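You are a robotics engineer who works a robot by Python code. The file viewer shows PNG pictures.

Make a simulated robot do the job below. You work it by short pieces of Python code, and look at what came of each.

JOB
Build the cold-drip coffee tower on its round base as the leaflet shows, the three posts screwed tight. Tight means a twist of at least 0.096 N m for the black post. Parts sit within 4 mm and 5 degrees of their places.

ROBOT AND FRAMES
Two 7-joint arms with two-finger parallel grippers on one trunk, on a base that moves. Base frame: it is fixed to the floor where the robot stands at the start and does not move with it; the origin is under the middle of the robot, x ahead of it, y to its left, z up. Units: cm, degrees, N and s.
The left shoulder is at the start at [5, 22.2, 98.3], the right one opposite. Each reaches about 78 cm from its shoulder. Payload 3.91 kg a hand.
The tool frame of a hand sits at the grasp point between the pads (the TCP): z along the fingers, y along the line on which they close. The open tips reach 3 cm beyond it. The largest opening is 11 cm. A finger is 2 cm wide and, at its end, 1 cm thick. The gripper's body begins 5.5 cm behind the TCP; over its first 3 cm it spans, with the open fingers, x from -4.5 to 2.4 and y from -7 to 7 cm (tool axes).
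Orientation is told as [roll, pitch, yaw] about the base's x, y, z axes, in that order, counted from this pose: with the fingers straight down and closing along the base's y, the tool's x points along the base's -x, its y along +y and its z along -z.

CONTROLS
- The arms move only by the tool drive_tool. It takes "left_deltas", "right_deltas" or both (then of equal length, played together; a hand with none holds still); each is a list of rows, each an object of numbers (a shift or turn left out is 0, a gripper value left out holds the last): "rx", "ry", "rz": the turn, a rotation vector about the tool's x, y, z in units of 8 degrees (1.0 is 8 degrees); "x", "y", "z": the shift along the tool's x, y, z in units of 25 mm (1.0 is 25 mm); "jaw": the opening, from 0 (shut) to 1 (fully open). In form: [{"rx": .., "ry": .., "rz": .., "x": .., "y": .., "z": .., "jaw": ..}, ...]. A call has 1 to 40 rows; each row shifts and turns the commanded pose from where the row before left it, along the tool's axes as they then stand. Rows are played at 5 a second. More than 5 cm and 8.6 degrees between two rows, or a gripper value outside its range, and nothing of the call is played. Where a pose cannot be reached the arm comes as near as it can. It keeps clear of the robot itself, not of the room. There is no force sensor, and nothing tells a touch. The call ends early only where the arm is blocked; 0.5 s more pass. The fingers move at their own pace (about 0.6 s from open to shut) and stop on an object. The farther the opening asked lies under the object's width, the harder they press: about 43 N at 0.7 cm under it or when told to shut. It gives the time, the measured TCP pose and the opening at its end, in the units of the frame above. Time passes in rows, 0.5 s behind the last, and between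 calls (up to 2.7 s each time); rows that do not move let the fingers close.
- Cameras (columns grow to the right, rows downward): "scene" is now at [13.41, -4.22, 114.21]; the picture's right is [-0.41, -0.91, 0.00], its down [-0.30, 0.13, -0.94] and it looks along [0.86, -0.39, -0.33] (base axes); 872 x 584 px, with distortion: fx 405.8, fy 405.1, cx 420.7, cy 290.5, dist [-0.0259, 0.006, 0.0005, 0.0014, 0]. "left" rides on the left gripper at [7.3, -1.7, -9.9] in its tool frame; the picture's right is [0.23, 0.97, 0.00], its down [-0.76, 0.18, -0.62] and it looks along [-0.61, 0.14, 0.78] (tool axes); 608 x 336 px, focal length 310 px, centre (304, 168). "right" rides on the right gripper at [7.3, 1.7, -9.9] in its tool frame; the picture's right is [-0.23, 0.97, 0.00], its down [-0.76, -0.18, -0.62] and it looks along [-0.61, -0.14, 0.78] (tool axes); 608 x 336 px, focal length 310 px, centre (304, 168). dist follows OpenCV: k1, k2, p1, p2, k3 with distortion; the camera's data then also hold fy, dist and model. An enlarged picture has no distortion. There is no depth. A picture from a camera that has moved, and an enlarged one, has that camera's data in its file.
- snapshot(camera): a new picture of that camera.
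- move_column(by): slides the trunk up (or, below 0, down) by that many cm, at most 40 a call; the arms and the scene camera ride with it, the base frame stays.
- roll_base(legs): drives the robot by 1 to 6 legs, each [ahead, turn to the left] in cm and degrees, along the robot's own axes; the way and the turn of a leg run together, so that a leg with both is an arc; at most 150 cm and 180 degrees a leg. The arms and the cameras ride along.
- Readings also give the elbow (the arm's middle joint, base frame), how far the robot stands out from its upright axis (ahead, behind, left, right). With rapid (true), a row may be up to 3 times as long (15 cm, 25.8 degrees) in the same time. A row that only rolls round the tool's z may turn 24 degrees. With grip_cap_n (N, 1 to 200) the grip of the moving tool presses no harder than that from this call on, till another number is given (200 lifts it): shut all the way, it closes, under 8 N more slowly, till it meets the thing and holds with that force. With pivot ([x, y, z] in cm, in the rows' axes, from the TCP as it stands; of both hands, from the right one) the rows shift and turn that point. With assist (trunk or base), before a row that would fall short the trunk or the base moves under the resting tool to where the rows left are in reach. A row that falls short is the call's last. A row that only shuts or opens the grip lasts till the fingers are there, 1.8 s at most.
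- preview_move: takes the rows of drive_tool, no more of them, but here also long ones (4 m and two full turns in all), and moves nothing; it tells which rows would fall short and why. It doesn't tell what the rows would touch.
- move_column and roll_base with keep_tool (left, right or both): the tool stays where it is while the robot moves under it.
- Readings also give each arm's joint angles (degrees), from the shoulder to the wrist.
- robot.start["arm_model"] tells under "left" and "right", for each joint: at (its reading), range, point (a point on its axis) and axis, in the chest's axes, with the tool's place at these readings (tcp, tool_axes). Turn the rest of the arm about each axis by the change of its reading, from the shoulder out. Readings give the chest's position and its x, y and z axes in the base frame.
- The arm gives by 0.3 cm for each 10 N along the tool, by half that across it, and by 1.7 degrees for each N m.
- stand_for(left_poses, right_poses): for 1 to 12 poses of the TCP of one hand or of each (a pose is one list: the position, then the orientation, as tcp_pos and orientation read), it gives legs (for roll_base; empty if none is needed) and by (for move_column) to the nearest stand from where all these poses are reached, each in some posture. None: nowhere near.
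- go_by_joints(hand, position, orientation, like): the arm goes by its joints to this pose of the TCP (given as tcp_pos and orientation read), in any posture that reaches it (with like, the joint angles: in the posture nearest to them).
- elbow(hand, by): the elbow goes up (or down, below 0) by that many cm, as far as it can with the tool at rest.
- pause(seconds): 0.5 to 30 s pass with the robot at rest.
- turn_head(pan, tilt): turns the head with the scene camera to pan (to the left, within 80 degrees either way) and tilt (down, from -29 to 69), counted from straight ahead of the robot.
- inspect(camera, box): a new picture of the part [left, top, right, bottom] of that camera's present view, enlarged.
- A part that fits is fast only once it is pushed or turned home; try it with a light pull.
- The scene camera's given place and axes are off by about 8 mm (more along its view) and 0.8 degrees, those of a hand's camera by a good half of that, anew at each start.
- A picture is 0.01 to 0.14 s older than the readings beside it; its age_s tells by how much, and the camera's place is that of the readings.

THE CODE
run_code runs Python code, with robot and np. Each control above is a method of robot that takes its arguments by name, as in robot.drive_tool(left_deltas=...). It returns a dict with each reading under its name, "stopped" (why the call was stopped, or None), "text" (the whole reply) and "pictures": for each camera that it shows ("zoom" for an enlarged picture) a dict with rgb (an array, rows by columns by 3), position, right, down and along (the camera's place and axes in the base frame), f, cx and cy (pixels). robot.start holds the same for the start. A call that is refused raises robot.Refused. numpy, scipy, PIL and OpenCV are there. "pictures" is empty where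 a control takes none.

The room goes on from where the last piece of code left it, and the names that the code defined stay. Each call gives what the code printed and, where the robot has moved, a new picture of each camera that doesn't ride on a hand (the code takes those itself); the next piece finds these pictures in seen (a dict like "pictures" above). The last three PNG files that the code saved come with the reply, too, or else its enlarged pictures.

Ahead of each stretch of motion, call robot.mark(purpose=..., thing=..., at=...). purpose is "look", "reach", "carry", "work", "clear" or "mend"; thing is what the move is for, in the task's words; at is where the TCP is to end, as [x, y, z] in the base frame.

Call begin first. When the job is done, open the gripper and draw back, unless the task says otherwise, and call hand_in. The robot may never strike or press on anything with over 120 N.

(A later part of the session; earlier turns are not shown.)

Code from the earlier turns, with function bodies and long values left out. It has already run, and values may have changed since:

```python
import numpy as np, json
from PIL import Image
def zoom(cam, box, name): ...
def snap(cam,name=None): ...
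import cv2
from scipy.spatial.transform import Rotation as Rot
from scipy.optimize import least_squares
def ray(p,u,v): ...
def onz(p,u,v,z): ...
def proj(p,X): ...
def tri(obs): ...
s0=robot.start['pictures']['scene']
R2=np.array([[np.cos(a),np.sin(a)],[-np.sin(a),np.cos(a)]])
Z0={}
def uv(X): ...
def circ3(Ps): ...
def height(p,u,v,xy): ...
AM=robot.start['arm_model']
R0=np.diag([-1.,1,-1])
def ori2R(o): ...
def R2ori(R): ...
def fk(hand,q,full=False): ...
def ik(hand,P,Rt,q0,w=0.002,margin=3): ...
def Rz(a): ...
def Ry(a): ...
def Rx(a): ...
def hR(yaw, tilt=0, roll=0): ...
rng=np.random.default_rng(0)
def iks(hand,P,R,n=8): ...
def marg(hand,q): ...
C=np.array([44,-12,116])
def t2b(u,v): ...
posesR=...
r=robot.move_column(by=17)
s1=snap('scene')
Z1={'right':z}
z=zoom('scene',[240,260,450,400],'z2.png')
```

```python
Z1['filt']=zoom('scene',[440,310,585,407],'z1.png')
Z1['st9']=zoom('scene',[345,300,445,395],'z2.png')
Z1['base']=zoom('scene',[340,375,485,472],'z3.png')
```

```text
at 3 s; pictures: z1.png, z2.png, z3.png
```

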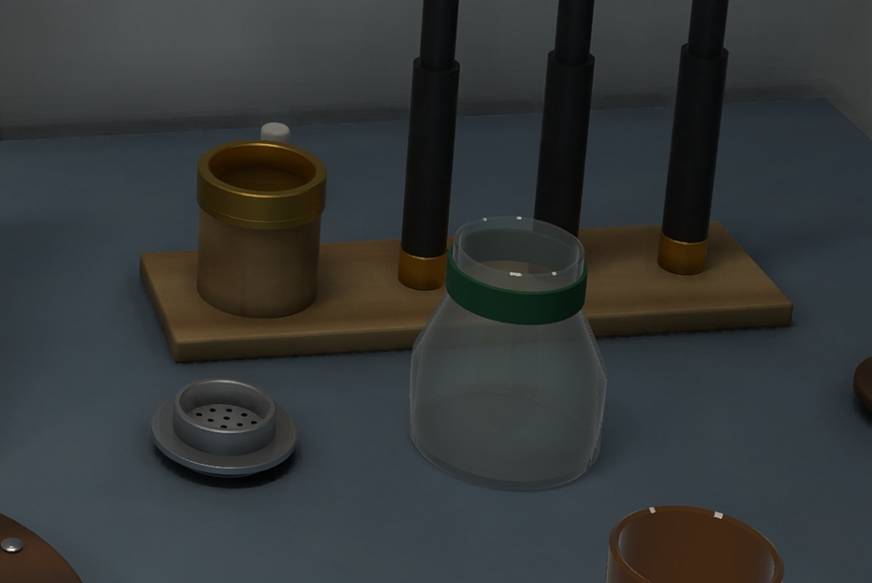

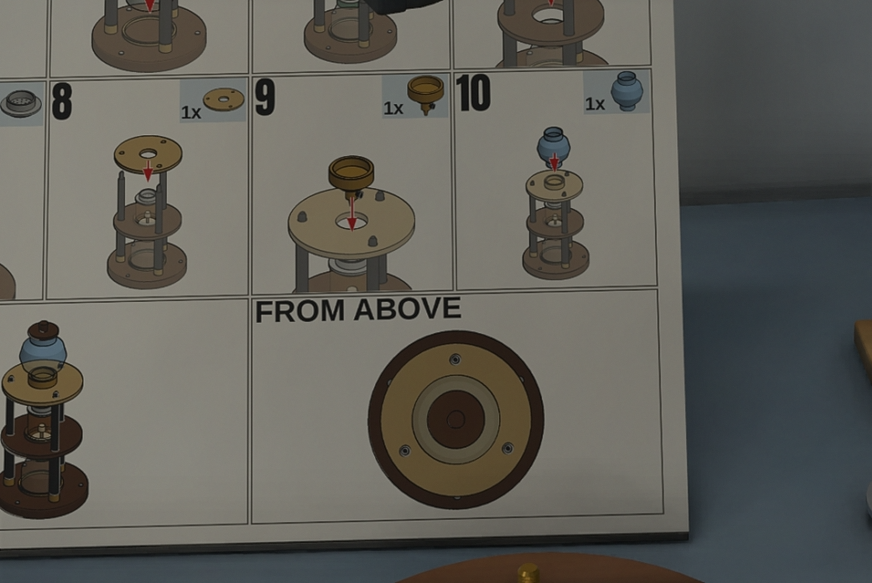

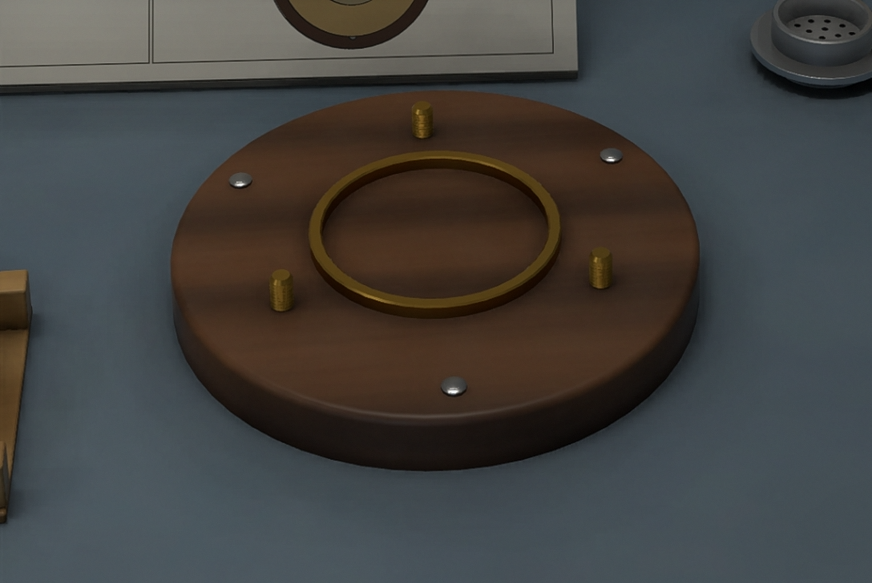

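```python
print(s1['position'],s1['along'],s1['right'],s1['down'])
for a_,b_ in [((187,208),(240,179)),((671,184),(611,154)),((463,403),(454,385)),((425,128),(421,105)),((237,287),(280,275)),((657,265),(600,253))]:
    X,e=tri([(Z0['base'],*a_),(Z1['base'],*b_)]); print(uv(X).round(2),np.round(e,2))
for a_,b_ in [((292,48),(278,28)),((364,46),(340,25)),((435,44),(401,23)),((537,348),(487,286)),((191,265),(193,205))]:
    X,e=tri([(Z0['posts'],*a_),(Z1['right'],*b_)]); print(uv(X).round(2),np.round(e,2))
for z_ in (82,83,84,85): print(z_,uv(onz(Z1['filt'],275,128,z_)).round(1), proj(Z0['jar'],onz(Z1['filt'],275,128,z_)).round())
```

```text
[ 13.41  -4.22 131.18] [ 0.8617 -0.3868 -0.3284] [-0.4094 -0.9123  0.    ] [-0.2996  0.1344 -0.9446]
[88.86  1.07 79.22] [0.09 0.09]
[ 88.96 -12.52  79.22] [0.09 0.09]
[77.1  -5.56 79.2 ] [0.11 0.11]
[91.35 -5.73 80.22] [0.07 0.07]
[81.89 -0.21 80.2 ] [0.09 0.09]
[ 81.83 -11.    80.27] [0.09 0.09]
[107.12 -33.6  103.04] [0.07 0.07]
[107.26 -39.7  103.11] [0.08 0.08]
[106.86 -45.54 103.24] [0.09 0.09]
[ 96.52 -52.04  80.37] [0.04 0.04]
[107.32 -26.34  84.89] [0.12 0.12]
82 [117.2 -29.8  82. ] [[273. 115.]]
83 [115.1 -29.2  83. ] [[274. 106.]]
84 [113.  -28.6  84. ] [[274.  96.]]
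85 [110.9 -27.9  85. ] [[275.  85.]]
at 3 s; pictures: none, as the robot has not moved
```

```python
pl1=snap('left','l.png'); pr1=snap('right','r.png')
print(uv(tri([(Z0['posts'],405,320),(Z1['right'],376,248)])[0]))
print(uv(tri([(Z0['posts'],461,347),(Z1['right'],424,273)])[0]))
print(uv(tri([(Z0['jar'],134,384),(Z1['filt'],176,362)])[0]))
print(uv(tri([(s0,762,390),(s1,734,470)])[0]))
print(uv(tri([(s0,25,437),(s1,63,530)])[0]))
print(uv(tri([(s0,581,272),(s1,576,323)])[0]))
```

```text
[106.41341704 -45.57084904  79.4759966 ]
[104.04273752 -49.79306137  77.6657392 ]
[104.14305288 -22.0929064   77.36552239]
[ 65.33042177 -62.55417119  76.59692013]
[63.65479931 48.63802562 77.92448978]
[126.80926061 -61.64454447  78.93008396]
at 3 s; pictures: l.png, r.png
```

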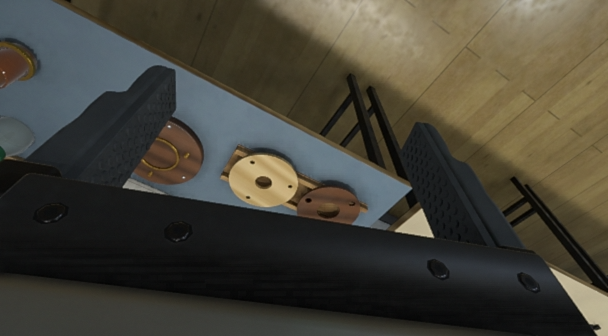

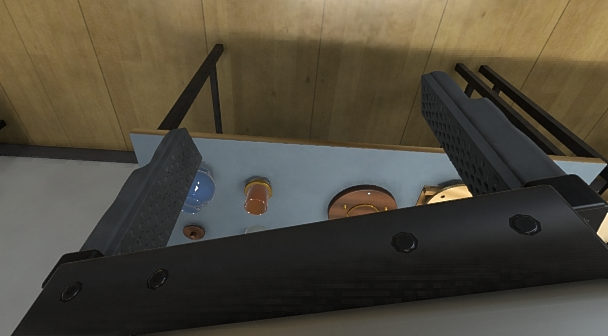

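```python
Z1['Lb']=zoom('left',[110,110,250,190],'z1.png')
Z1['Lp']=zoom('left',[215,135,420,235],'z2.png')
Z1['Rb']=zoom('right',[320,160,480,230],'z3.png')
```

```text
at 3 s; pictures: z1.png, z2.png, z3.png
```

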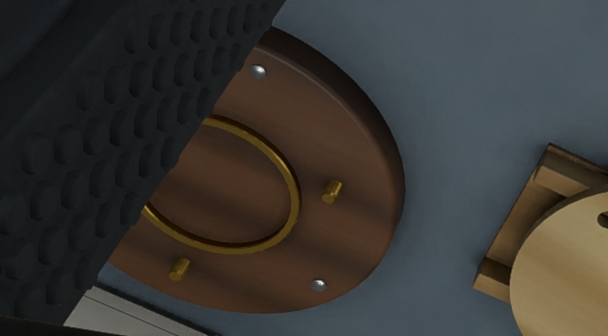

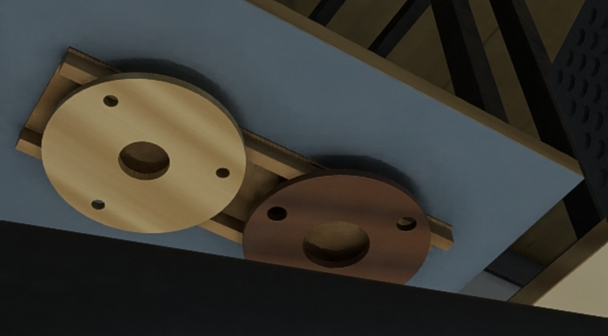

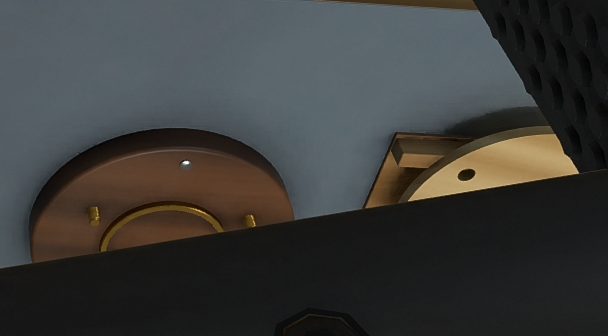

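```python
Z1['Rc']=zoom('right',[120,120,290,250],'z1.png')
Z1['plates']=zoom('scene',[130,395,350,490],'z2.png')
Z1['Rl']=zoom('right',[500,130,608,200],'z3.png')
```

```text
at 3 s; pictures: z1.png, z2.png, z3.png
```

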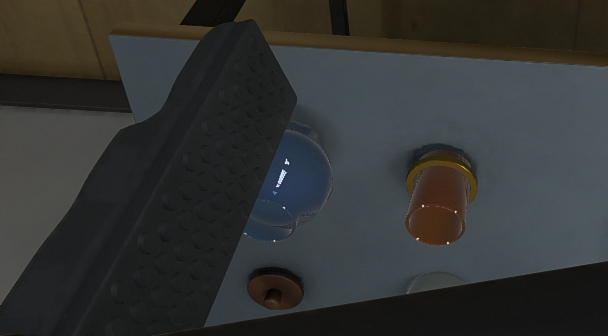

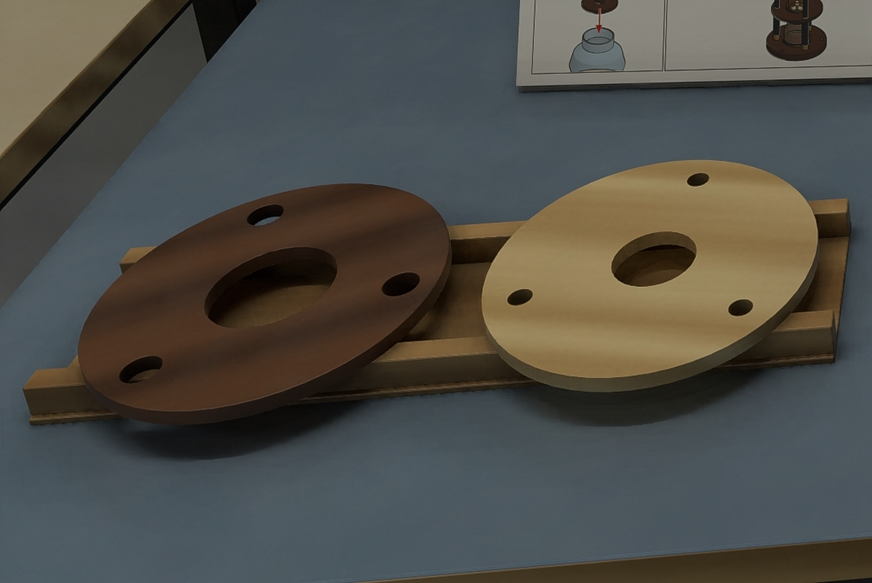

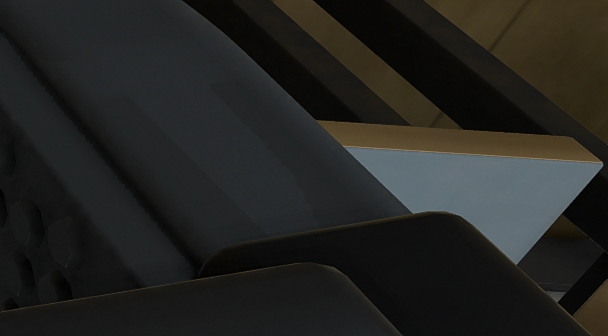

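```python
CAL={'scene':np.zeros(6),'left':np.zeros(6),'right':np.zeros(6)}
def corr(p,c):
    Rc=np.array([p['right'],p['down'],p['along']],float).T
    U,_,Vt=np.linalg.svd(Rc); Rc=U@Vt
    Rn=Rc@Rot.from_rotvec(np.radians(c[3:6])).as_matrix()
    q=dict(p); q['position']=np.array(p['position'])+Rc@c[:3]; q['right'],q['down'],q['along']=Rn.T
    return q
OBS=[] # cam, viewid, pic, name, u, v, sigma px
def add(cam,vid,p,d,s=1.5):
    for k,(u,v) in d.items(): OBS.append((cam,vid,p,k,u,v,s))
add('scene','s0',Z0['base'],{'scrL':(187,208),'scrR':(671,184),'scrF':(463,403),'stB':(425,128),'stL':(237,287),'stR':(657,265)},2)
add('scene','s1',Z1['base'],{'scrL':(240,179),'scrR':(611,154),'scrF':(454,385),'stB':(421,105),'stL':(280,275),'stR':(600,253)},2)
add('scene','s0',Z0['dark'],{'dB':(486,185),'dL':(258,375),'dR':(705,268),'dC':(487,273)},2)
add('scene','s0',Z0['light'],{'lB':(474,140),'lL':(161,286),'lR':(539,298),'lC':(394,238),'railFR':(702,396)},2)
add('scene','s1',Z1['plates'],{'dB':(265,215),'dL':(141,369),'dR':(401,284),'dC':(272,287),'lB':(698,179),'lL':(520,297),'lR':(741,307),'lC':(654,259),'railFR':(835,362)},1.5)
add('scene','s0',Z0['posts'],{'p1t':(292,48),'p2t':(364,46),'p3t':(435,44),'lidk':(537,348),'valve':(191,265),'rackFR':(461,347)},1.5)
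add('scene','s1',Z1['right'],{'p1t':(278,28),'p2t':(340,25),'p3t':(401,23),'lidk':(487,286),'valve':(193,205),'rackFR':(424,273),'FR':(861,555)},1.5)
add('scene','s0',Z0['jar'],{'rackFL':(134,384)},2.5); add('scene','s1',Z1['filt'],{'rackFL':(176,362)},2.5)
add('scene','s0',s0,{'FR':(762,390),'FL':(25,437),'BR':(581,272)},1.2); add('scene','s1',s1,{'FL':(63,530),'BR':(576,323)},1.2)
add('left','l1',Z1['Lb'],{'scrF':(258,72),'scrL':(319,285),'stL':(328,198),'stB':(175,276),'railFR':(549,143)},1.5)
add('left','l1',Z1['Lp'],{'lR':(111,101),'lL':(223,173),'lB':(98,205),'lC':(144,161),'dR':(277,214),'dL':(406,224),'dC':(336,245),'FL':(584,178)},1.5)
add('right','r1',Z1['Rb'],{'scrF':(186,165),'stR':(95,221),'stL':(252,227),'lR':(466,175),'railFR':(395,132)},1.5)
add('right','r1',Z1['Rc'],{'FR':(108,35),'lidk':(273,304)},2)
add('right','r1',Z1['Rl'],{'FL':(603,163)},2)
SAMEZ=[['FR','FL','BR','railFR','rackFR','rackFL'],['scrL','scrR','scrF'],['stB','stL','stR'],['dB','dL','dR','dC'],['lB','lL','lR','lC'],['p1t','p2t','p3t']]
PT={}; VE={}; EXTRA=[]
def ba(verbose=True):
    names=sorted({o[3] for o in OBS}); names=[n for n in names if sum(o[3]==n for o in OBS)>=2 or n in PT]
    obs=[o for o in OBS if o[3] in names]
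    vids=sorted({o[1] for o in obs}); cams=['scene','left','right']
    for n in names:
        if n not in PT: PT[n]=tri([(corr(o[2],CAL[o[0]]),o[4],o[5]) for o in obs if o[3]==n])[0]
    x0=np.r_[np.concatenate([CAL[c] for c in cams]),np.concatenate([VE.get(v,np.zeros(6)) for v in vids]),np.concatenate([PT[n] for n in names])]
    nv=len(vids)
    groups={}
    for o in obs: groups.setdefault((o[0],o[1],id(o[2])),[]).append(o)
    def un(x):
        return {c:x[6*i:6*i+6] for i,c in enumerate(cams)},{v:x[18+6*i:24+6*i] for i,v in enumerate(vids)},{n:x[18+6*nv+3*i:21+6*nv+3*i] for i,n in enumerate(names)}
    def f(x):
        c,ve,pt=un(x); r=[]
        for (cam,vid,_),g in groups.items():
            q=corr(g[0][2],c[cam]+ve[vid])
            r.append(((proj(q,[pt[o[3]] for o in g])-np.array([o[4:6] for o in g]))/np.array([o[6] for o in g])[:,None]).ravel())
        r.append(c['scene']/np.array([.5,.5,.8,.6,.6,.6])); r+= [c[k]/np.array([.3,.3,.45,.35,.35,.35]) for k in ('left','right')]
        for v in vids: r.append(ve[v]/(np.array([.04,.04,.04,.04,.04,.04]) if v[0]=='s' else np.array([.06,.06,.06,.1,.1,.1])))
        for g in SAMEZ:
            zs=np.array([pt[n][2] for n in g if n in pt]); r.append((zs-zs.mean())/0.04)
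        for e in EXTRA: r.append(np.atleast_1d(e(pt)))
        return np.concatenate(r)
    s=least_squares(f,x0,loss='soft_l1',f_scale=2)
    c,ve,pt=un(s.x); CAL.update(c); VE.update(ve); PT.update(pt)
    if verbose:
        print('cost',round(s.cost,1),'n',len(s.fun)-len(s.x))
        for k in cams: print(k,CAL[k].round(2))
        for o in obs:
            e=proj(corr(o[2],c[o[0]]+ve[o[1]]),pt[o[3]])[0]-o[4:6]
            if np.linalg.norm(e)>2.2*o[6]: print('  big',o[1],o[3],e.round(1))
ba()
for n in PT: print(n,uv(PT[n]).round(2))
for z_ in (80,81,82,83): print(z_,uv(onz(corr(Z1['filt'],CAL['scene']),275,128,z_)).round(1))
```

```text
cost 12.7 n 90
scene [ 0.64  0.74 -0.3  -0.52 -0.54  0.29]
left [ 0.08  0.11  0.24 -0.04 -0.04 -0.08]
right [ 0.04  0.17 -0.31 -0.31 -0.06  0.32]
BR [128.16 -62.01  76.08]
FL [63.78 50.31 76.08]
FR [ 63.88 -61.3   76.08]
dB [84.5  38.23 78.73]
dC [78.85 35.66 78.73]
dL [73.86 39.24 78.73]
dR [78.39 29.52 78.73]
lB [84.92 16.58 78.81]
lC [78.77 17.67 78.81]
lL [76.71 23.5  78.82]
lR [74.87 12.96 78.82]
lidk [ 95.13 -51.11  79.07]
p1t [106.11 -33.15 101.48]
p2t [106.34 -39.24 101.48]
p3t [106.32 -45.22 101.48]
rackFL [102.84 -21.49  76.08]
rackFR [103.04 -49.11  76.08]
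railFR [73.87  8.71 76.07]
scrF [75.91 -5.27 78.21]
scrL [87.56  1.42 78.21]
scrR [ 87.54 -12.08  78.21]
stB [89.91 -5.34 79.24]
stL [8.059e+01 6.000e-02 7.924e+01]
stR [ 80.61 -10.66  79.24]
valve [106.11 -25.77  83.49]
80 [117.  -29.3  80. ]
81 [115.  -28.8  81. ]
82 [112.9 -28.2  82. ]
83 [110.9 -27.6  83. ]
at 3 s; pictures: none, as the robot has not moved
```

```python
np.set_printoptions(suppress=True,linewidth=160)
import re
def showstand(**kw):
    kw={k:[[float(x) for x in p] for p in v] for k,v in kw.items()}
    r=robot.stand_for(**kw)
    legs=r.get('legs')
    if legs is None: print(r['text']); return
    x=np.array([-0.19,-0.22]);h=-0.1
    for d,t in legs:
        x=x+d*np.array([np.cos(np.radians(h+t/2)),np.sin(np.radians(h+t/2))]);h+=t
    print(legs,r.get('by'),'-> table frame',(R2@x).round(1),h+18)
for u in (110,116,122,128):
    showstand(right_poses=[list(t2b(u,-29))+[82,0,0,-18]])
showstand(right_poses=[list(t2b(116,-29))+[82,0,0,-18],list(t2b(83.7,-5.3))+[97,0,0,-18]],left_poses=[list(t2b(116,15))+[110,0,0,-18]])
```

```text
[[0.0, -26.6], [50.31, 0.0], [0.0, 41.6]] -30.0 -> table frame [49.6 -7.9] 32.9
[[0.0, -33.7], [54.08, 0.0], [0.0, 63.7]] -30.0 -> table frame [ 51.9 -15. ] 47.9
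[[0.0, -33.7], [54.08, 0.0], [0.0, 63.7]] -30.0 -> table frame [ 51.9 -15. ] 47.9
[[0.0, -65.0], [124.15, 0.0], [0.0, 155.0]] -10.0 -> table frame [ 84.4 -91.2] 107.9
legs: None
by: None
at 3 s; pictures: scene
```

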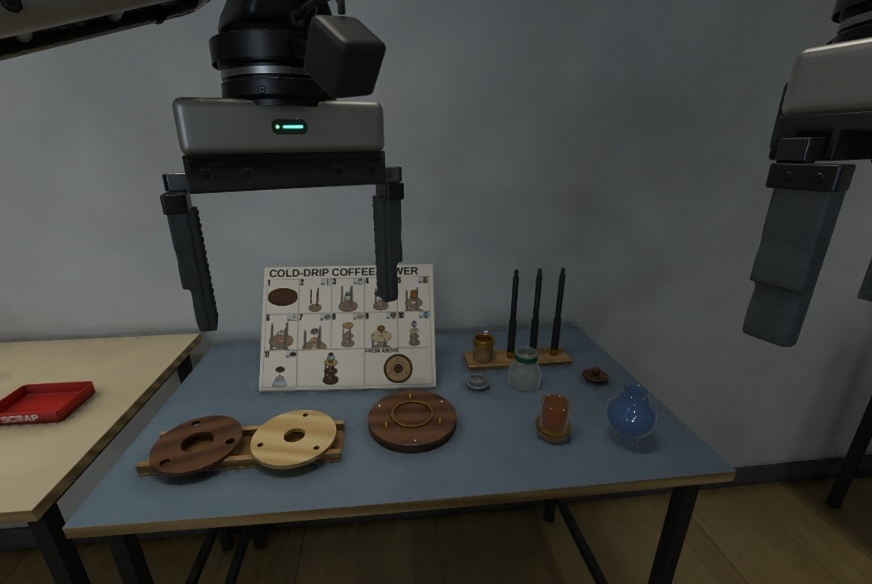

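```python
tg=t2b(46,-14.5); d=tg-np.array([-0.19,-0.22]); h=np.degrees(np.arctan2(d[1],d[0]))
legs=[[0,float(h+0.1)],[float(np.linalg.norm(d)),0],[0,float(10-h)]]
print(legs)
robot.mark(purpose='reach',thing='the posts',at=[66.9,-57.4,124.2])
r=robot.roll_base(legs=legs)
print(r['text'])
r=robot.turn_head(pan=-28,tilt=45)
print(r['text'])
print(R2@np.array(r['robot x, y, heading'][:2]))
```

```text
[[0, -35.052120289512686], [48.259030654642466, 0], [0, 45.15212028951269]]
time_s: 9.4
left_tcp_pos: [80.55, -27.66, 122.75]
left_orientation: [0.0, 0.0, 11.1]
left_width: 10.97
left_joint angles: [121.4, -5.8, -79.8, 59.4, -64.9, 110.4, -107.4]
left_elbow: [66.31, -4.96, 130.83]
right_tcp_pos: [68.48, -56.58, 124.33]
right_orientation: [0.0, 0.0, 11.1]
right_width: 10.99
right_joint angles: [28.2, 128.6, 11.5, 115.1, 142.3, -108.1, 27.9]
right_elbow: [46.66, -72.23, 133.02]
trunk travel left (down, up): [-39.5, 8.8]
robot x, y, heading: [40.42, -27.55, 11.1]
stands out: [44.1, 29.3, 29.3, 52.6]
chest position: [40.26, -27.82, 115.36]
chest axes: [[0.9814, 0.1922, 0.0], [-0.1922, 0.9814, 0.0001], [0.0, -0.0001, 1.0]]
head pan, tilt: [-24.2, 19.2]
time_s: 10.7
left_tcp_pos: [80.57, -27.62, 122.75]
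left_orientation: [0.0, 0.0, 11.1]
left_width: 10.97
left_joint angles: [121.4, -5.8, -79.8, 59.4, -64.9, 110.4, -107.4]
left_elbow: [66.31, -4.96, 130.83]
right_tcp_pos: [68.51, -56.56, 124.34]
right_orientation: [0.0, 0.0, 11.1]
right_width: 10.99
right_joint angles: [28.2, 128.6, 11.5, 115.1, 142.3, -108.1, 27.9]
right_elbow: [46.82, -72.64, 132.73]
trunk travel left (down, up): [-39.5, 8.8]
robot x, y, heading: [40.42, -27.55, 11.1]
stands out: [44.1, 29.3, 29.3, 52.6]
chest position: [40.26, -27.81, 115.36]
chest axes: [[0.9813, 0.1926, 0.0], [-0.1926, 0.9813, 0.0], [0.0, 0.0, 1.0]]
head pan, tilt: [-28.1, 45.1]
[ 46.95512258 -13.71114011]
at 11 s; pictures: scene
```

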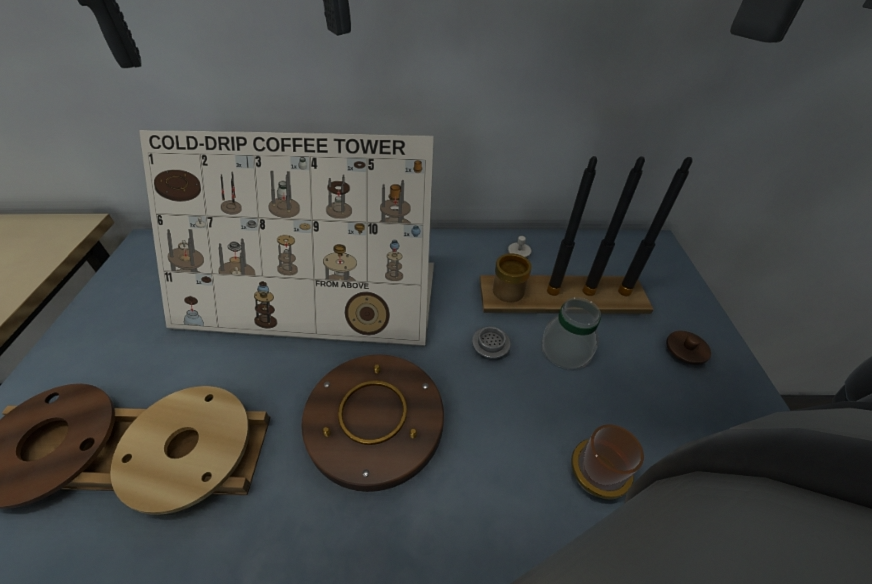

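```python
s2=seen['scene']; Z2={}
print(s2['position'],s2['along'],uv(s2['position']))
Z2['leaf']=zoom('scene',[135,125,440,345],'z1.png')
Z2['st4']=zoom('scene',[295,150,440,247],'z2.png')
Z2['st9']=zoom('scene',[235,215,400,335],'z3.png')
```

```text
[ 52.7  -29.51 126.78] [ 0.6756 -0.2063 -0.7078] [ 59.23976991 -11.78048219 126.78      ]
at 11 s; pictures: z1.png, z2.png, z3.png
```

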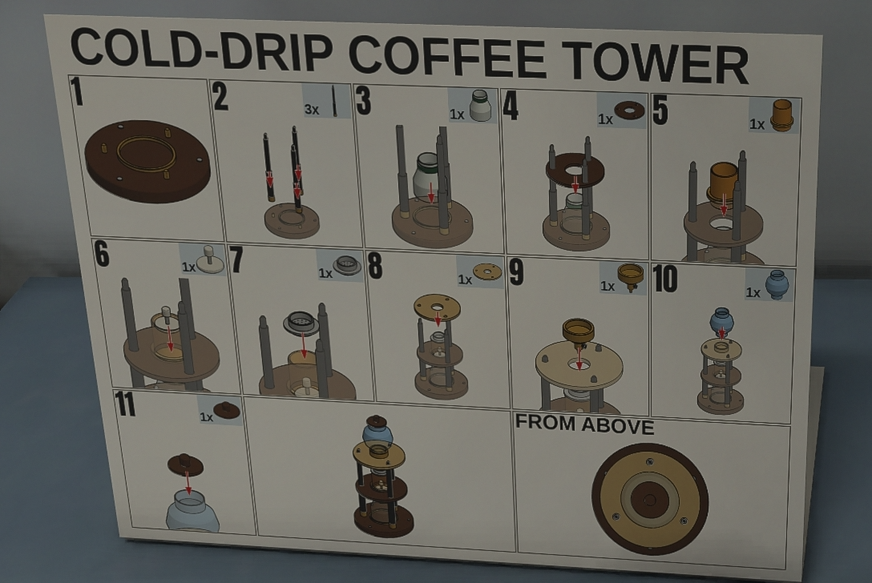

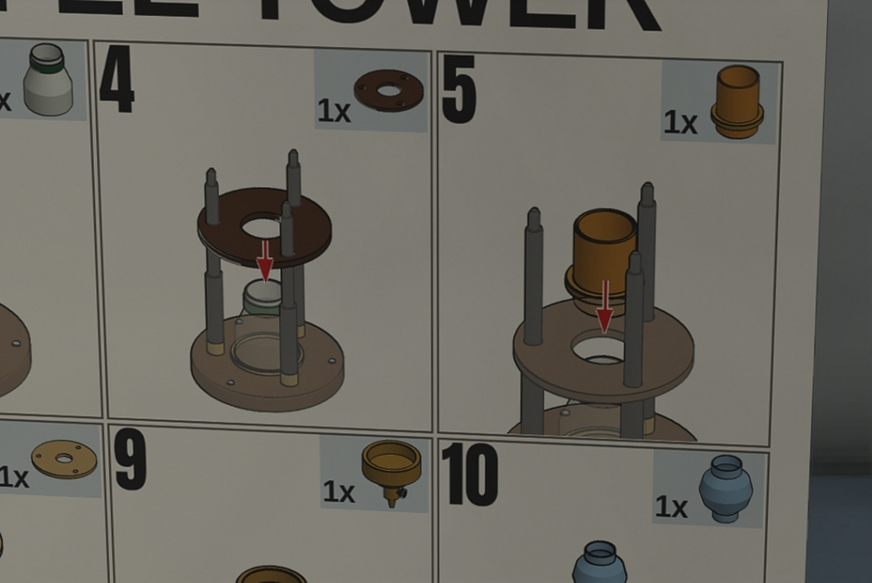

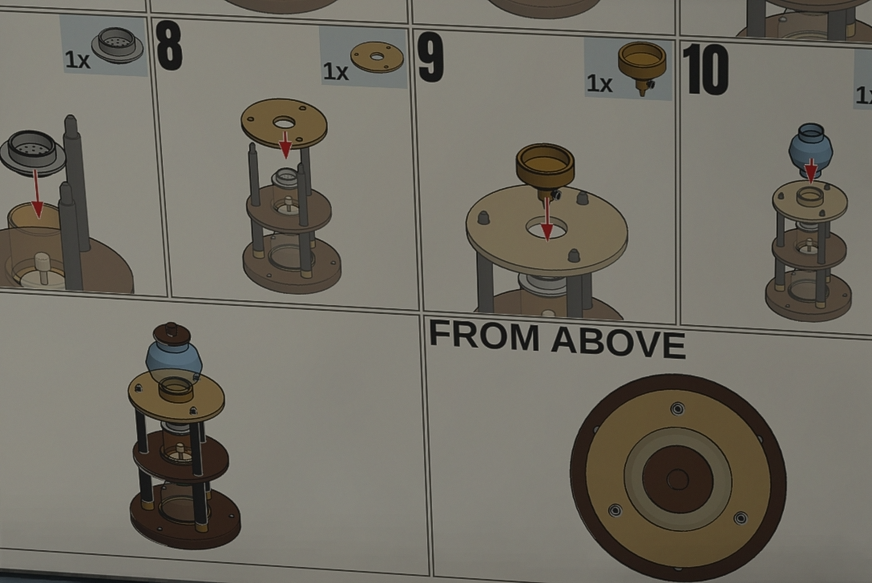

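```python
Z2['base']=zoom('scene',[270,350,480,495],'z1.png')
Z2['rack']=zoom('scene',[465,228,680,372],'z2.png')
Z2['tops']=zoom('scene',[560,145,705,242],'z3.png')
```

```text
at 11 s; pictures: z1.png, z2.png, z3.png
```

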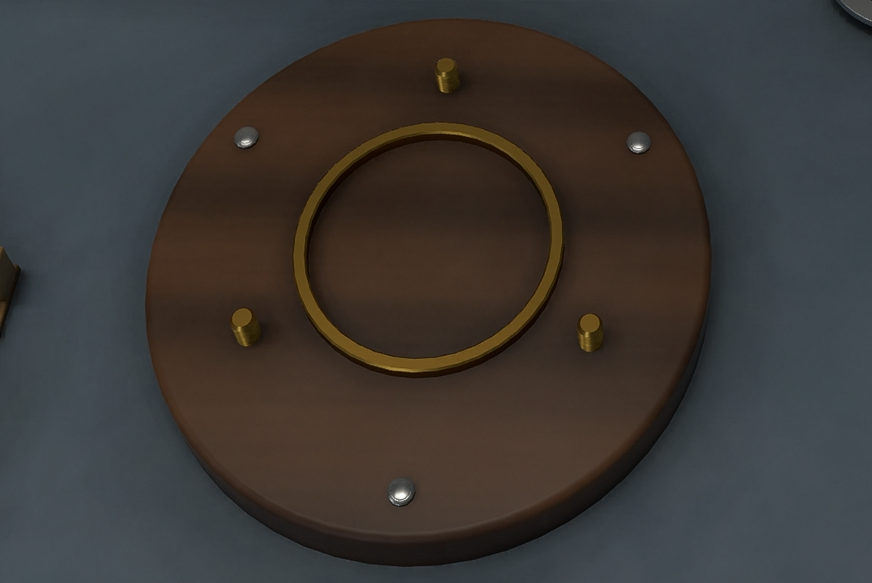

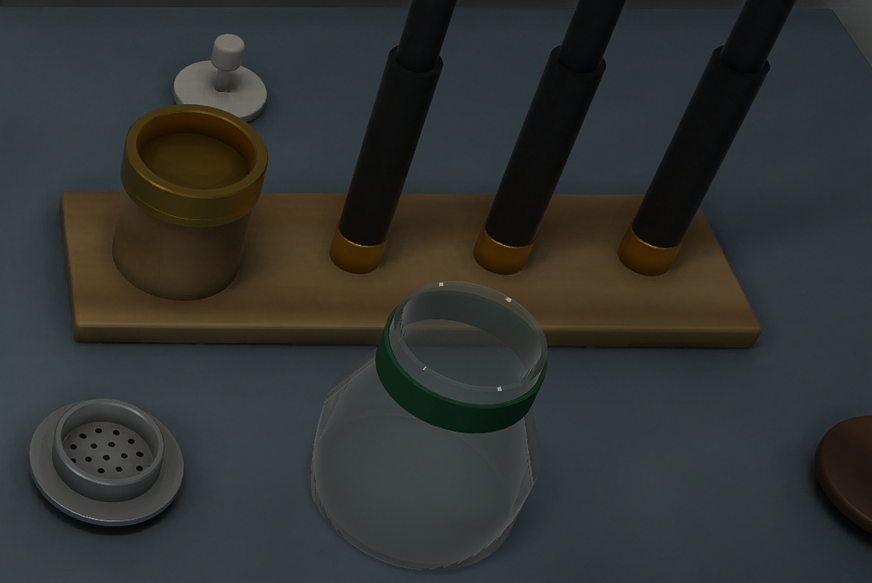

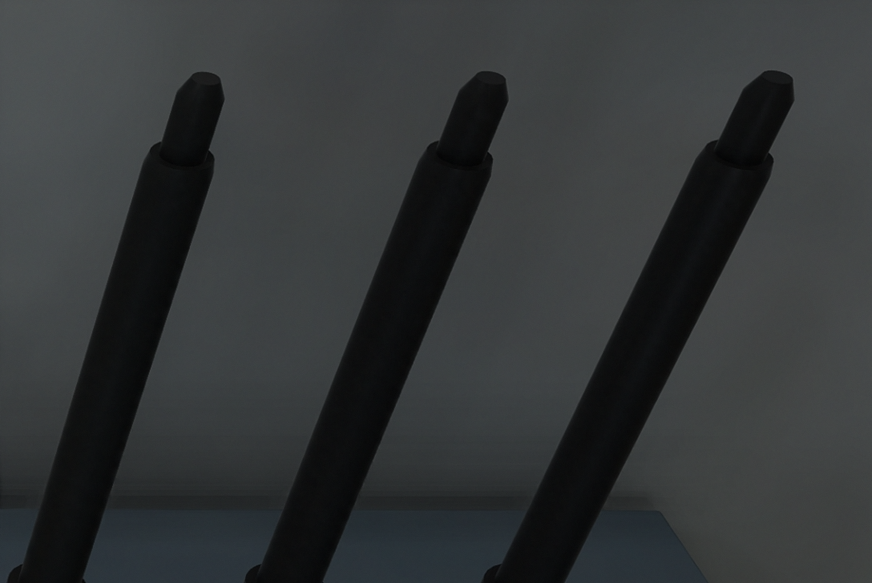

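```python
pl2=snap('left','l.png'); pr2=snap('right','r.png')
Z2['plates']=zoom('scene',[0,370,280,520],'z3.png')
```

```text
at 11 s; pictures: l.png, r.png, z3.png
```

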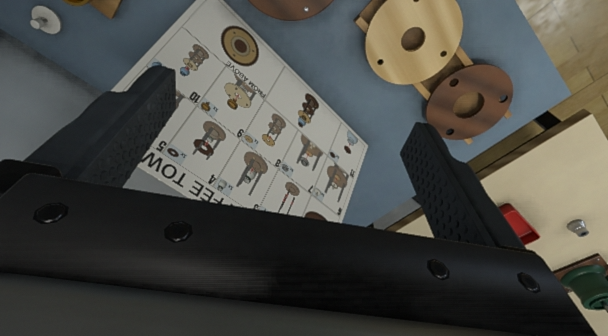

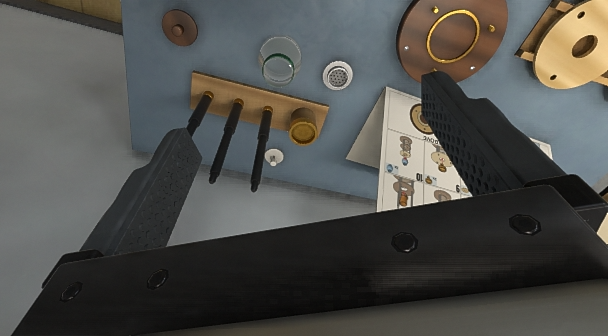

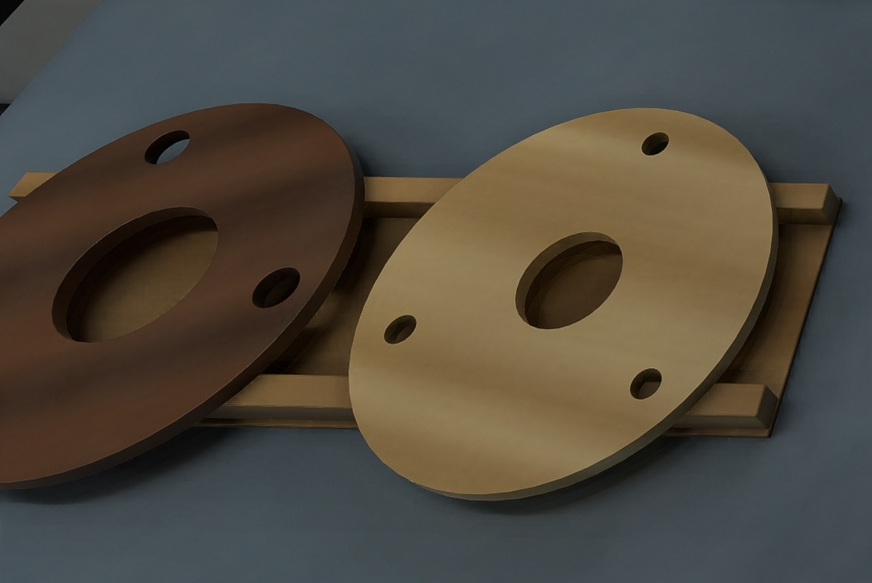

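```python
Z2['Rrack']=zoom('right',[150,55,400,195],'z1.png')
Z2['Rbase']=zoom('right',[385,0,608,100],'z2.png')
Z2['Lpl']=zoom('left',[290,0,580,160],'z3.png')
```

```text
at 11 s; pictures: z1.png, z2.png, z3.png
```

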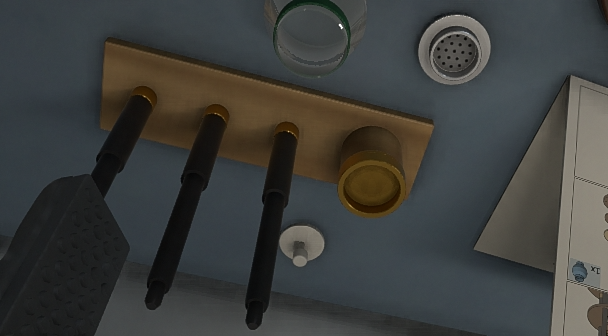

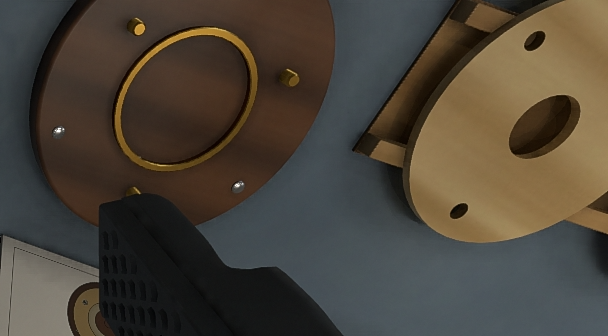

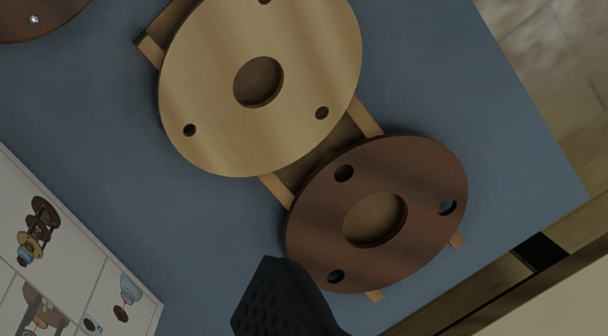

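```python
Z2['Rtips']=zoom('right',[190,135,300,196],'z1.png')
Z2['Lf']=zoom('left',[0,0,110,61],'z2.png')
Z2['cup']=zoom('scene',[550,320,730,510],'z3.png')
```

```text
at 11 s; pictures: z1.png, z2.png, z3.png
```

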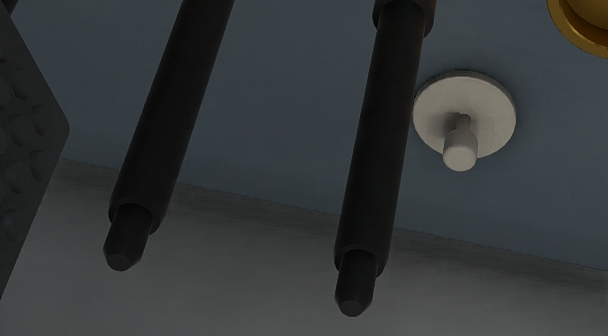

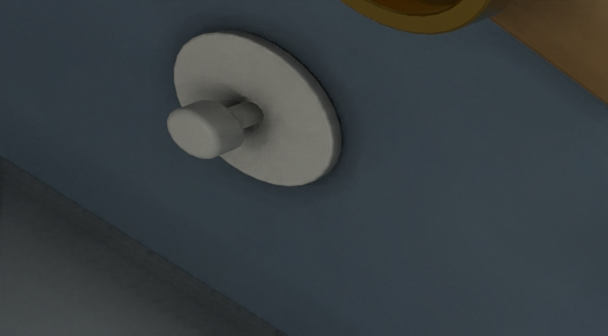

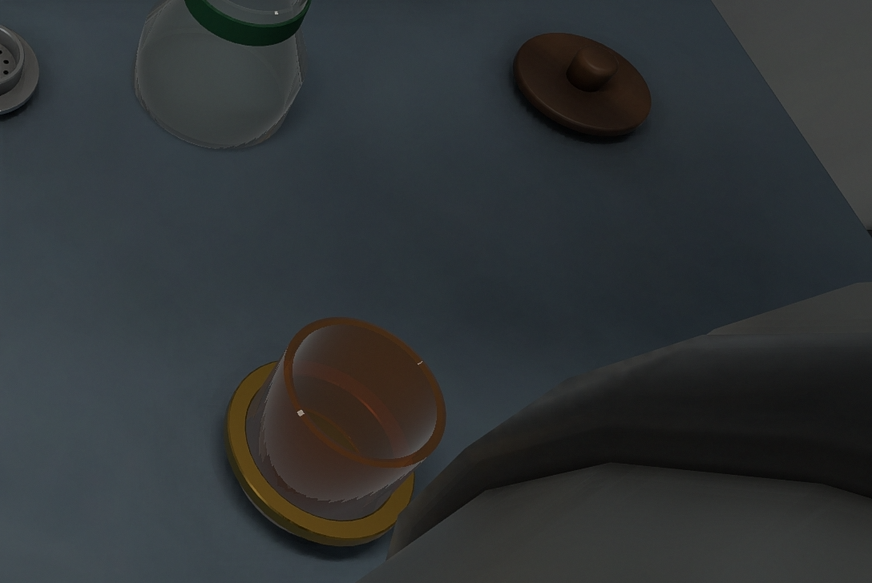

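```python
add('scene','s2',Z2['base'],{'scrL':(246,137),'scrR':(638,142),'scrF':(401,491),'stB':(447,65),'stL':(242,317),'stR':(590,322)},1.2)
add('scene','s2',Z2['tops'],{'p1t':(205,78),'p2t':(490,78),'p3t':(778,77),'BR':(661,512)},1.5)
add('scene','s2',Z2['rack'],{'valve':(196,151),'filt':(228,43),'rackFL':(76,343),'rackFR':(755,347),'sieve':(108,441)},1.5)
add('scene','s2',Z2['plates'],{'dB':(167,147),'dR':(276,288),'dC':(135,274),'lB':(655,143),'lL':(400,329),'lR':(646,383),'lC':(569,280),'railFR':(770,437)},1.5)
add('scene','s2',Z2['cup'],{'lidk':(597,63)},2)
add('scene','s1',Z1['filt'],{'filt':(275,128),'sieve':(224,405)},2)
add('right','r2',Z2['Rrack'],{'valve':(372,189),'rackFL':(433,119),'rackFR':(105,37),'sieve':(455,56)},1.2)
add('right','r2',Z2['Rtips'],{'p1t':(352,308),'p2t':(119,262),'filt':(460,158)},1.5)
add('right','r2',Z2['Rbase'],{'stR':(139,29),'stL':(293,79),'scrR':(59,132),'scrL':(238,187),'lB':(459,211),'lR':(535,41),'lC':(545,127)},1.2)
add('left','l2',Z2['Lpl'],{'scrL':(34,19),'lB':(189,130),'lL':(322,113),'lC':(258,82),'dR':(344,173),'dL':(447,207),'dB':(336,276),'dC':(375,220)},1.2)
add('left','l2',Z2['Lf'],{'filt':(192,132)},2)
ba()
for n in PT: print(n,uv(PT[n]).round(2))
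for v in VE: print(v,VE[v].round(2))
```

```text
cost 32.3 n 182
scene [ 0.86  0.99 -0.18 -0.45 -0.74  0.34]
left [ 0.06  0.23  0.32  0.06 -0.04 -0.14]
right [-0.01  0.08  0.07 -0.28  0.06  0.35]
  big s0 BR [2.9 3.4]
  big s1 BR [1.3 3.1]
BR [125.36 -61.01  75.99]
FL [63.74 50.3  75.98]
FR [ 63.92 -61.02  75.98]
dB [84.38 38.26 78.67]
dC [78.71 35.65 78.67]
dL [73.72 39.21 78.68]
dR [78.24 29.51 78.68]
lB [84.91 16.64 78.69]
lC [78.76 17.72 78.69]
lL [76.69 23.54 78.69]
lR [74.83 12.99 78.7 ]
lidk [ 95.03 -50.8   78.97]
p1t [106.82 -33.21 101.29]
p2t [106.82 -39.23 101.29]
p3t [106.89 -45.3  101.28]
rackFL [102.73 -21.33  75.99]
rackFR [102.87 -48.82  75.98]
railFR [73.84  8.75 75.98]
scrF [75.97 -5.23 78.04]
scrL [87.64  1.49 78.03]
scrR [ 87.64 -11.98  78.03]
stB [89.99 -5.28 79.05]
stL [80.68  0.12 79.06]
stR [ 80.71 -10.6   79.05]
valve [106.59 -25.71  83.11]
filt [118.49 -29.41  79.14]
sieve [ 96.2  -21.81  77.87]
l1 [ 0.02 -0.01  0.01  0.05  0.04  0.  ]
r1 [-0.01  0.02 -0.02 -0.06 -0.   -0.01]
s0 [ 0.   -0.01 -0.    0.    0.   -0.01]
s1 [-0.01  0.    0.01 -0.01 -0.    0.01]
l2 [-0.01  0.02 -0.01 -0.04 -0.04 -0.01]
r2 [ 0.01 -0.01  0.02  0.04  0.01  0.03]
s2 [ 0.01  0.01 -0.    0.   -0.   -0.  ]
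at 11 s; pictures: none, as the robot has not moved
```

```python
T=76.0
def b3(u,v,z): return np.r_[t2b(u,v),z]
def cp(cam,p,vid=None): return corr(p,CAL[cam]+(VE.get(vid,0) if vid else 0))
def circle(c,r,n=72,R=np.eye(3)):
    a=np.linspace(0,2*np.pi,n); return np.array(c)+(np.stack([r*np.cos(a),r*np.sin(a),0*a],1))@R.T
def overlay(p,curves,name,gain=1.6,crop=None,scale=1,dots=True):
    im=np.clip((p['rgb']/255.)**(1/gain)*255,0,255).astype(np.uint8)
    x0=y0=0
    if crop: x0,y0,x1,y1=crop; im=im[y0:y1,x0:x1]
    im=np.ascontiguousarray(cv2.resize(im,None,fx=scale,fy=scale,interpolation=cv2.INTER_CUBIC))
    cols=[(0,255,0),(255,0,0),(0,255,255),(255,0,255),(255,255,0)]
    for i,c in enumerate(curves):
        q=(proj(p,c)-[x0,y0])*scale-0.5
        for a in q:
            if np.all(np.abs(a)<5000): cv2.circle(im,(int(round(a[0]*16)),int(round(a[1]*16))),12 if len(q)>3 else 32,cols[i%5],-1,cv2.LINE_AA,4)
    if name: Image.fromarray(im).save(name)
    return im
def rev(c,prof,n=28,R=np.eye(3)): return [circle(np.array(c)+R@np.array([0,0,h]),r,n,R) for h,r in prof]
POST=[(0,1.0),(1.2,1.0),(10.2,1.0),(10.2,.72),(22.2,.7),(22.2,.48),(24.1,.3)]
cur=[]
for k in ('p1t','p2t','p3t'): cur+=rev(np.r_[PT[k][:2],77.2],POST,16)
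overlay(cp('scene',Z2['tops'],'s2'),cur,'z1.png'); overlay(cp('scene',Z2['rack'],'s2'),cur,'z2.png')
cur=[]
for k in ('stB','stL','stR'): cur+=rev(np.r_[PT[k][:2],78.0],[(0,.4),(1.05,.28)],12)
BC=np.mean([PT[k] for k in ('stB','stL','stR')],0); BC[2]=78.0
cur+=rev(BC,[(-2,9.2),(0,9.2),(0.4,4.1),(0.4,4.45)],72)
_=overlay(cp('scene',Z2['base'],'s2'),cur,'z3.png')
```

```text
at 11 s; pictures: z1.png, z2.png, z3.png
```

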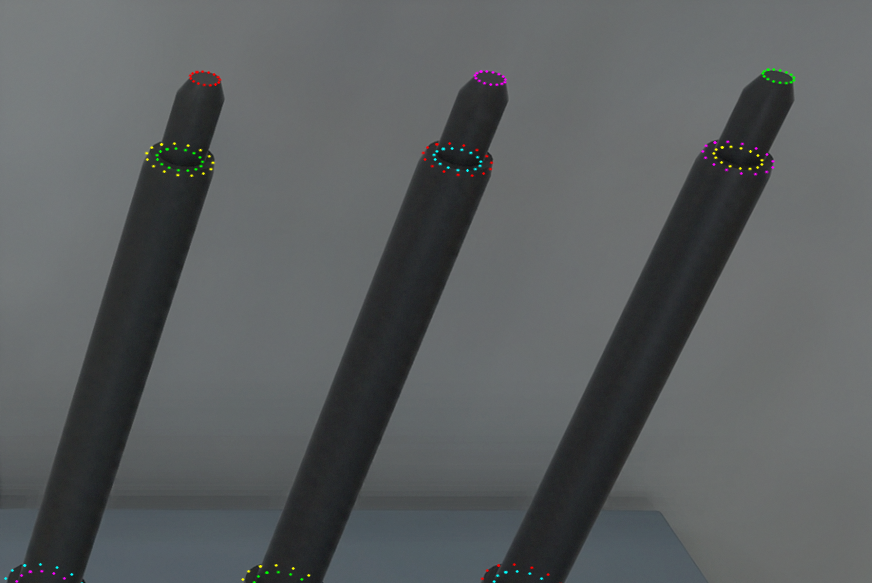

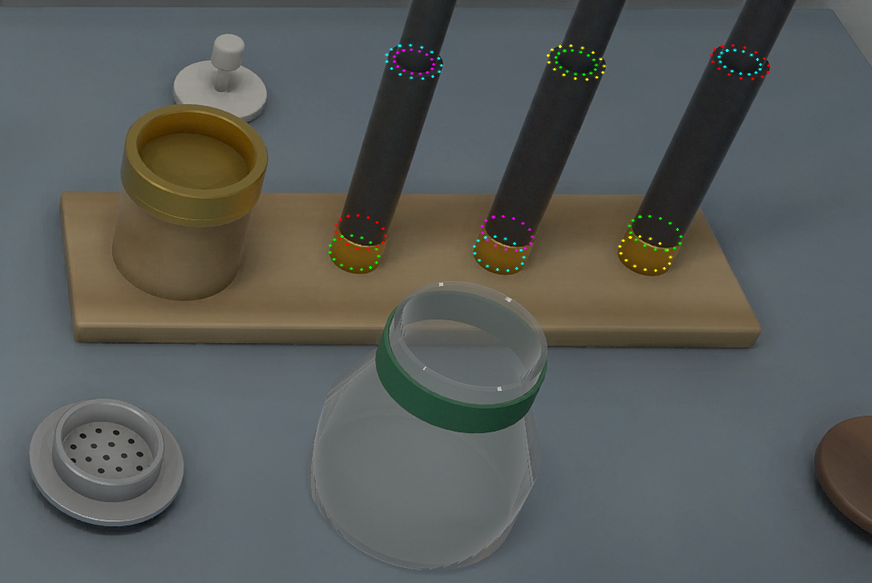

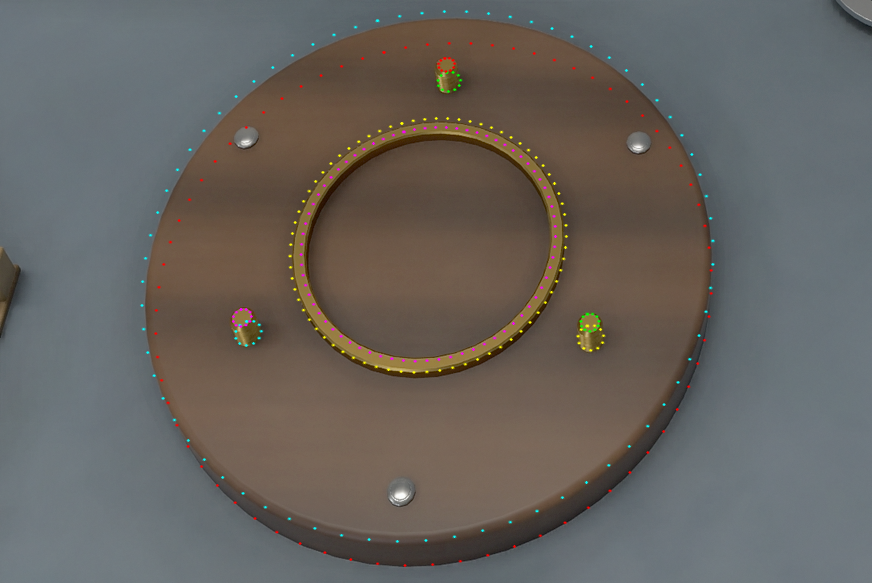

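```python
from scipy.spatial.transform import Slerp
ST={}
def upd(r):
    for k,v in r.items():
        if k not in ('pictures','text'): ST[k]=v
    return r
upd(r)
def pose(hand): return np.array(ST[hand+'_tcp_pos'],float), ori2R(ST[hand+'_orientation'])
RT=Rz(-18)   # table -> base
def W(u,v,z,yaw=0,tilt=0,roll=0): return (b3(u,v,z), RT@hR(yaw,tilt,roll))
def tpose(hand):
    p,R=pose(hand); Rt=RT.T@R
    return uv(p).round(2), R2ori(Rt).round(1)
def chest(): return np.array(ST['chest position'],float), np.array(ST['chest axes'],float).T
def toC(p,R):
    c,Rc=chest(); return Rc.T@(p-c), Rc.T@R
def fkW(hand,q):
    P,R,pts,ax=fk(hand,q,True); c,Rc=chest(); return Rc@P+c, Rc@R, pts@Rc.T+c
def dense(wps,blend=3.0,n=60):
    # wps: list of (p,R); corners rounded by quadratic blends
    K=len(wps); ps=np.array([w[0] for w in wps]); Rs=Rot.from_matrix([w[1] for w in wps])
    rv=[(Rs[i].inv()*Rs[i+1]).as_rotvec() for i in range(K-1)]
    L=[max(np.linalg.norm(ps[i+1]-ps[i]),np.degrees(np.linalg.norm(rv[i]))*0.4,1e-6) for i in range(K-1)]
    at=lambda i,t:(ps[i]+(ps[i+1]-ps[i])*t, Rs[i]*Rot.from_rotvec(rv[i]*t))
    bl=[0]+[min(blend if np.isscalar(blend) else blend[i-1],L[i-1]/2,L[i]/2) for i in range(1,K-1)]+[0]
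    out=[]
    for i in range(K-1):
        t0=bl[i]/L[i]; t1=1-bl[i+1]/L[i]
        for t in np.linspace(t0,t1,n): out.append(at(i,t))
        if i<K-2 and bl[i+1]>0:
            for s in np.linspace(0,1,n)[1:-1]:
                a=at(i,t1+(1-t1)*s); b=at(i+1,s*bl[i+1]/L[i+1])
                out.append((a[0]+(b[0]-a[0])*s, a[1]*Rot.from_rotvec((a[1].inv()*b[1]).as_rotvec()*s)))
    return out
def timed(D,vmax=3.5,wmax=8.0,v0=0.8,v1=0.5,acc=0.8,N=None):
    P=np.array([d[0] for d in D]); Rs=Rot.concatenate([d[1] for d in D])
    ds=np.maximum(np.linalg.norm(np.diff(P,axis=0),axis=1),np.degrees((Rs[:-1].inv()*Rs[1:]).magnitude())*vmax/wmax)+1e-9
    s=np.r_[0,np.cumsum(ds)]; S=s[-1]; sm=(s[1:]+s[:-1])/2
    v=np.minimum(vmax,np.minimum(np.sqrt(v0**2+2*acc*sm),np.sqrt(v1**2+2*acc*(S-sm))))
    t=np.r_[0,np.cumsum(ds/v)]; n=max(1,int(np.ceil(t[-1]))) if N is None else N
    tt=np.linspace(0,t[-1],n+1); sl=Slerp(t,Rs)
    return [(np.array([np.interp(x,t,P[:,k]) for k in range(3)]),sl(min(x,t[-1])).as_matrix()) for x in tt]
def torows(Q,jaw=None):
    rows=[]
    for (p0,Ra),(p1,Rb) in zip(Q[:-1],Q[1:]):
        d=Ra.T@(p1-p0)/2.5; r_=np.degrees(Rot.from_matrix(Ra.T@Rb).as_rotvec())/8
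        rows.append({k:float(round(x,5)) for k,x in zip(('x','y','z','rx','ry','rz'),np.r_[d,r_])})
    if jaw is not None:
        for i,j in (jaw.items() if isinstance(jaw,dict) else [(0,jaw)]): rows[min(i,len(rows)-1)]['jaw']=float(j)
    return rows
def plan(hand,wps,jaw=None,blend=3.0,start=None,**kw):
    Q=timed(dense([start or pose(hand)]+list(wps),blend),**kw)
    return torows(Q,jaw),Q
def show(hand):
    print(hand,*tpose(hand),'w',ST[hand+'_width'],'q',ST[hand+'_joint angles'],'elb',uv(ST[hand+'_elbow']).round(0),'t',ST['time_s'],ST['stopped'])
def run(hand,rows,**kw):
    for i in range(0,len(rows),40):
        r=upd(robot.drive_tool(**{hand+'_deltas':rows[i:i+40]},**kw))
        if r['stopped']: print('STOPPED',r['stopped']); print(r['text']); break
    show(hand); return r
def prev(hand,rows):
    r=robot.preview_move(**{hand+'_deltas':rows[:40]}); print(len(rows),'rows:',r['text'][:900]); return r
def mark(purpose,thing,p): robot.mark(purpose=purpose,thing=thing,at=[float(round(x,1)) for x in p])
show('left'); show('right')
cs=cp('scene',s2,'s2')
for nm,a_,b_ in [('TL',(140,130),(264,267)),('TR',(433,136),(433,264)),('BL',(166,328),(259,390)),('BR',(425,343),(436,386))]:
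    print(nm,uv(tri([(cs,*a_),(cp('scene',s1,'s1'),*b_)])[0]).round(1))
rowsL,QL=plan('left',[W(81,10,119,130),W(79,20,106,215,8),W(79,22,94,275,33)],blend=8)
prev('left',rowsL)
tgt=W(106.85,-33.2,110,180)
for q in iks('right',*toC(*tgt),8): print(q.round(0),uv(fkW('right',q)[2][3]).round(0))
```

```text
left [ 85.16  -1.37 122.75] [ 0.   0.  29.1] w 10.97 q [121.4, -5.8, -79.8, 59.4, -64.9, 110.4, -107.4] elb [ 65.  16. 131.] t 10.7 None
right [ 82.63 -32.62 124.34] [ 0.   0.  29.1] w 10.99 q [28.2, 128.6, 11.5, 115.1, 142.3, -108.1, 27.9] elb [ 67. -55. 133.] t 10.7 None
TL [113.9  29.1 102.3]
TR [109.7 -12.8 102.7]
BL [98.2 29.7 76.8]
BR [ 96.1 -11.8  76.4]
35 rows: every row is in reach
[ 102.   70.  -80.   82.   91. -112. -139.] [ 85. -49. 118.]
[108. -10.  88.  82.  73.  98. -45.] [ 85. -15. 125.]
[102.  70. -80.  82. -89. 112.  41.] [ 85. -49. 118.]
[ 109.   71.  -89.   82.   94. -110. -139.] [ 85. -49. 119.]
[ 102.   70.  -80.   82.   91. -112. -139.] [ 85. -49. 118.]
[  97.   -8.   73.   82.  -94. -109.  133.] [ 87. -15. 119.]
[102.  70. -80.  82. -89. 112.  41.] [ 85. -49. 118.]
[  94.   -7.   69.   82.  -91. -112.  133.] [ 87. -15. 118.]
at 11 s; pictures: scene
```

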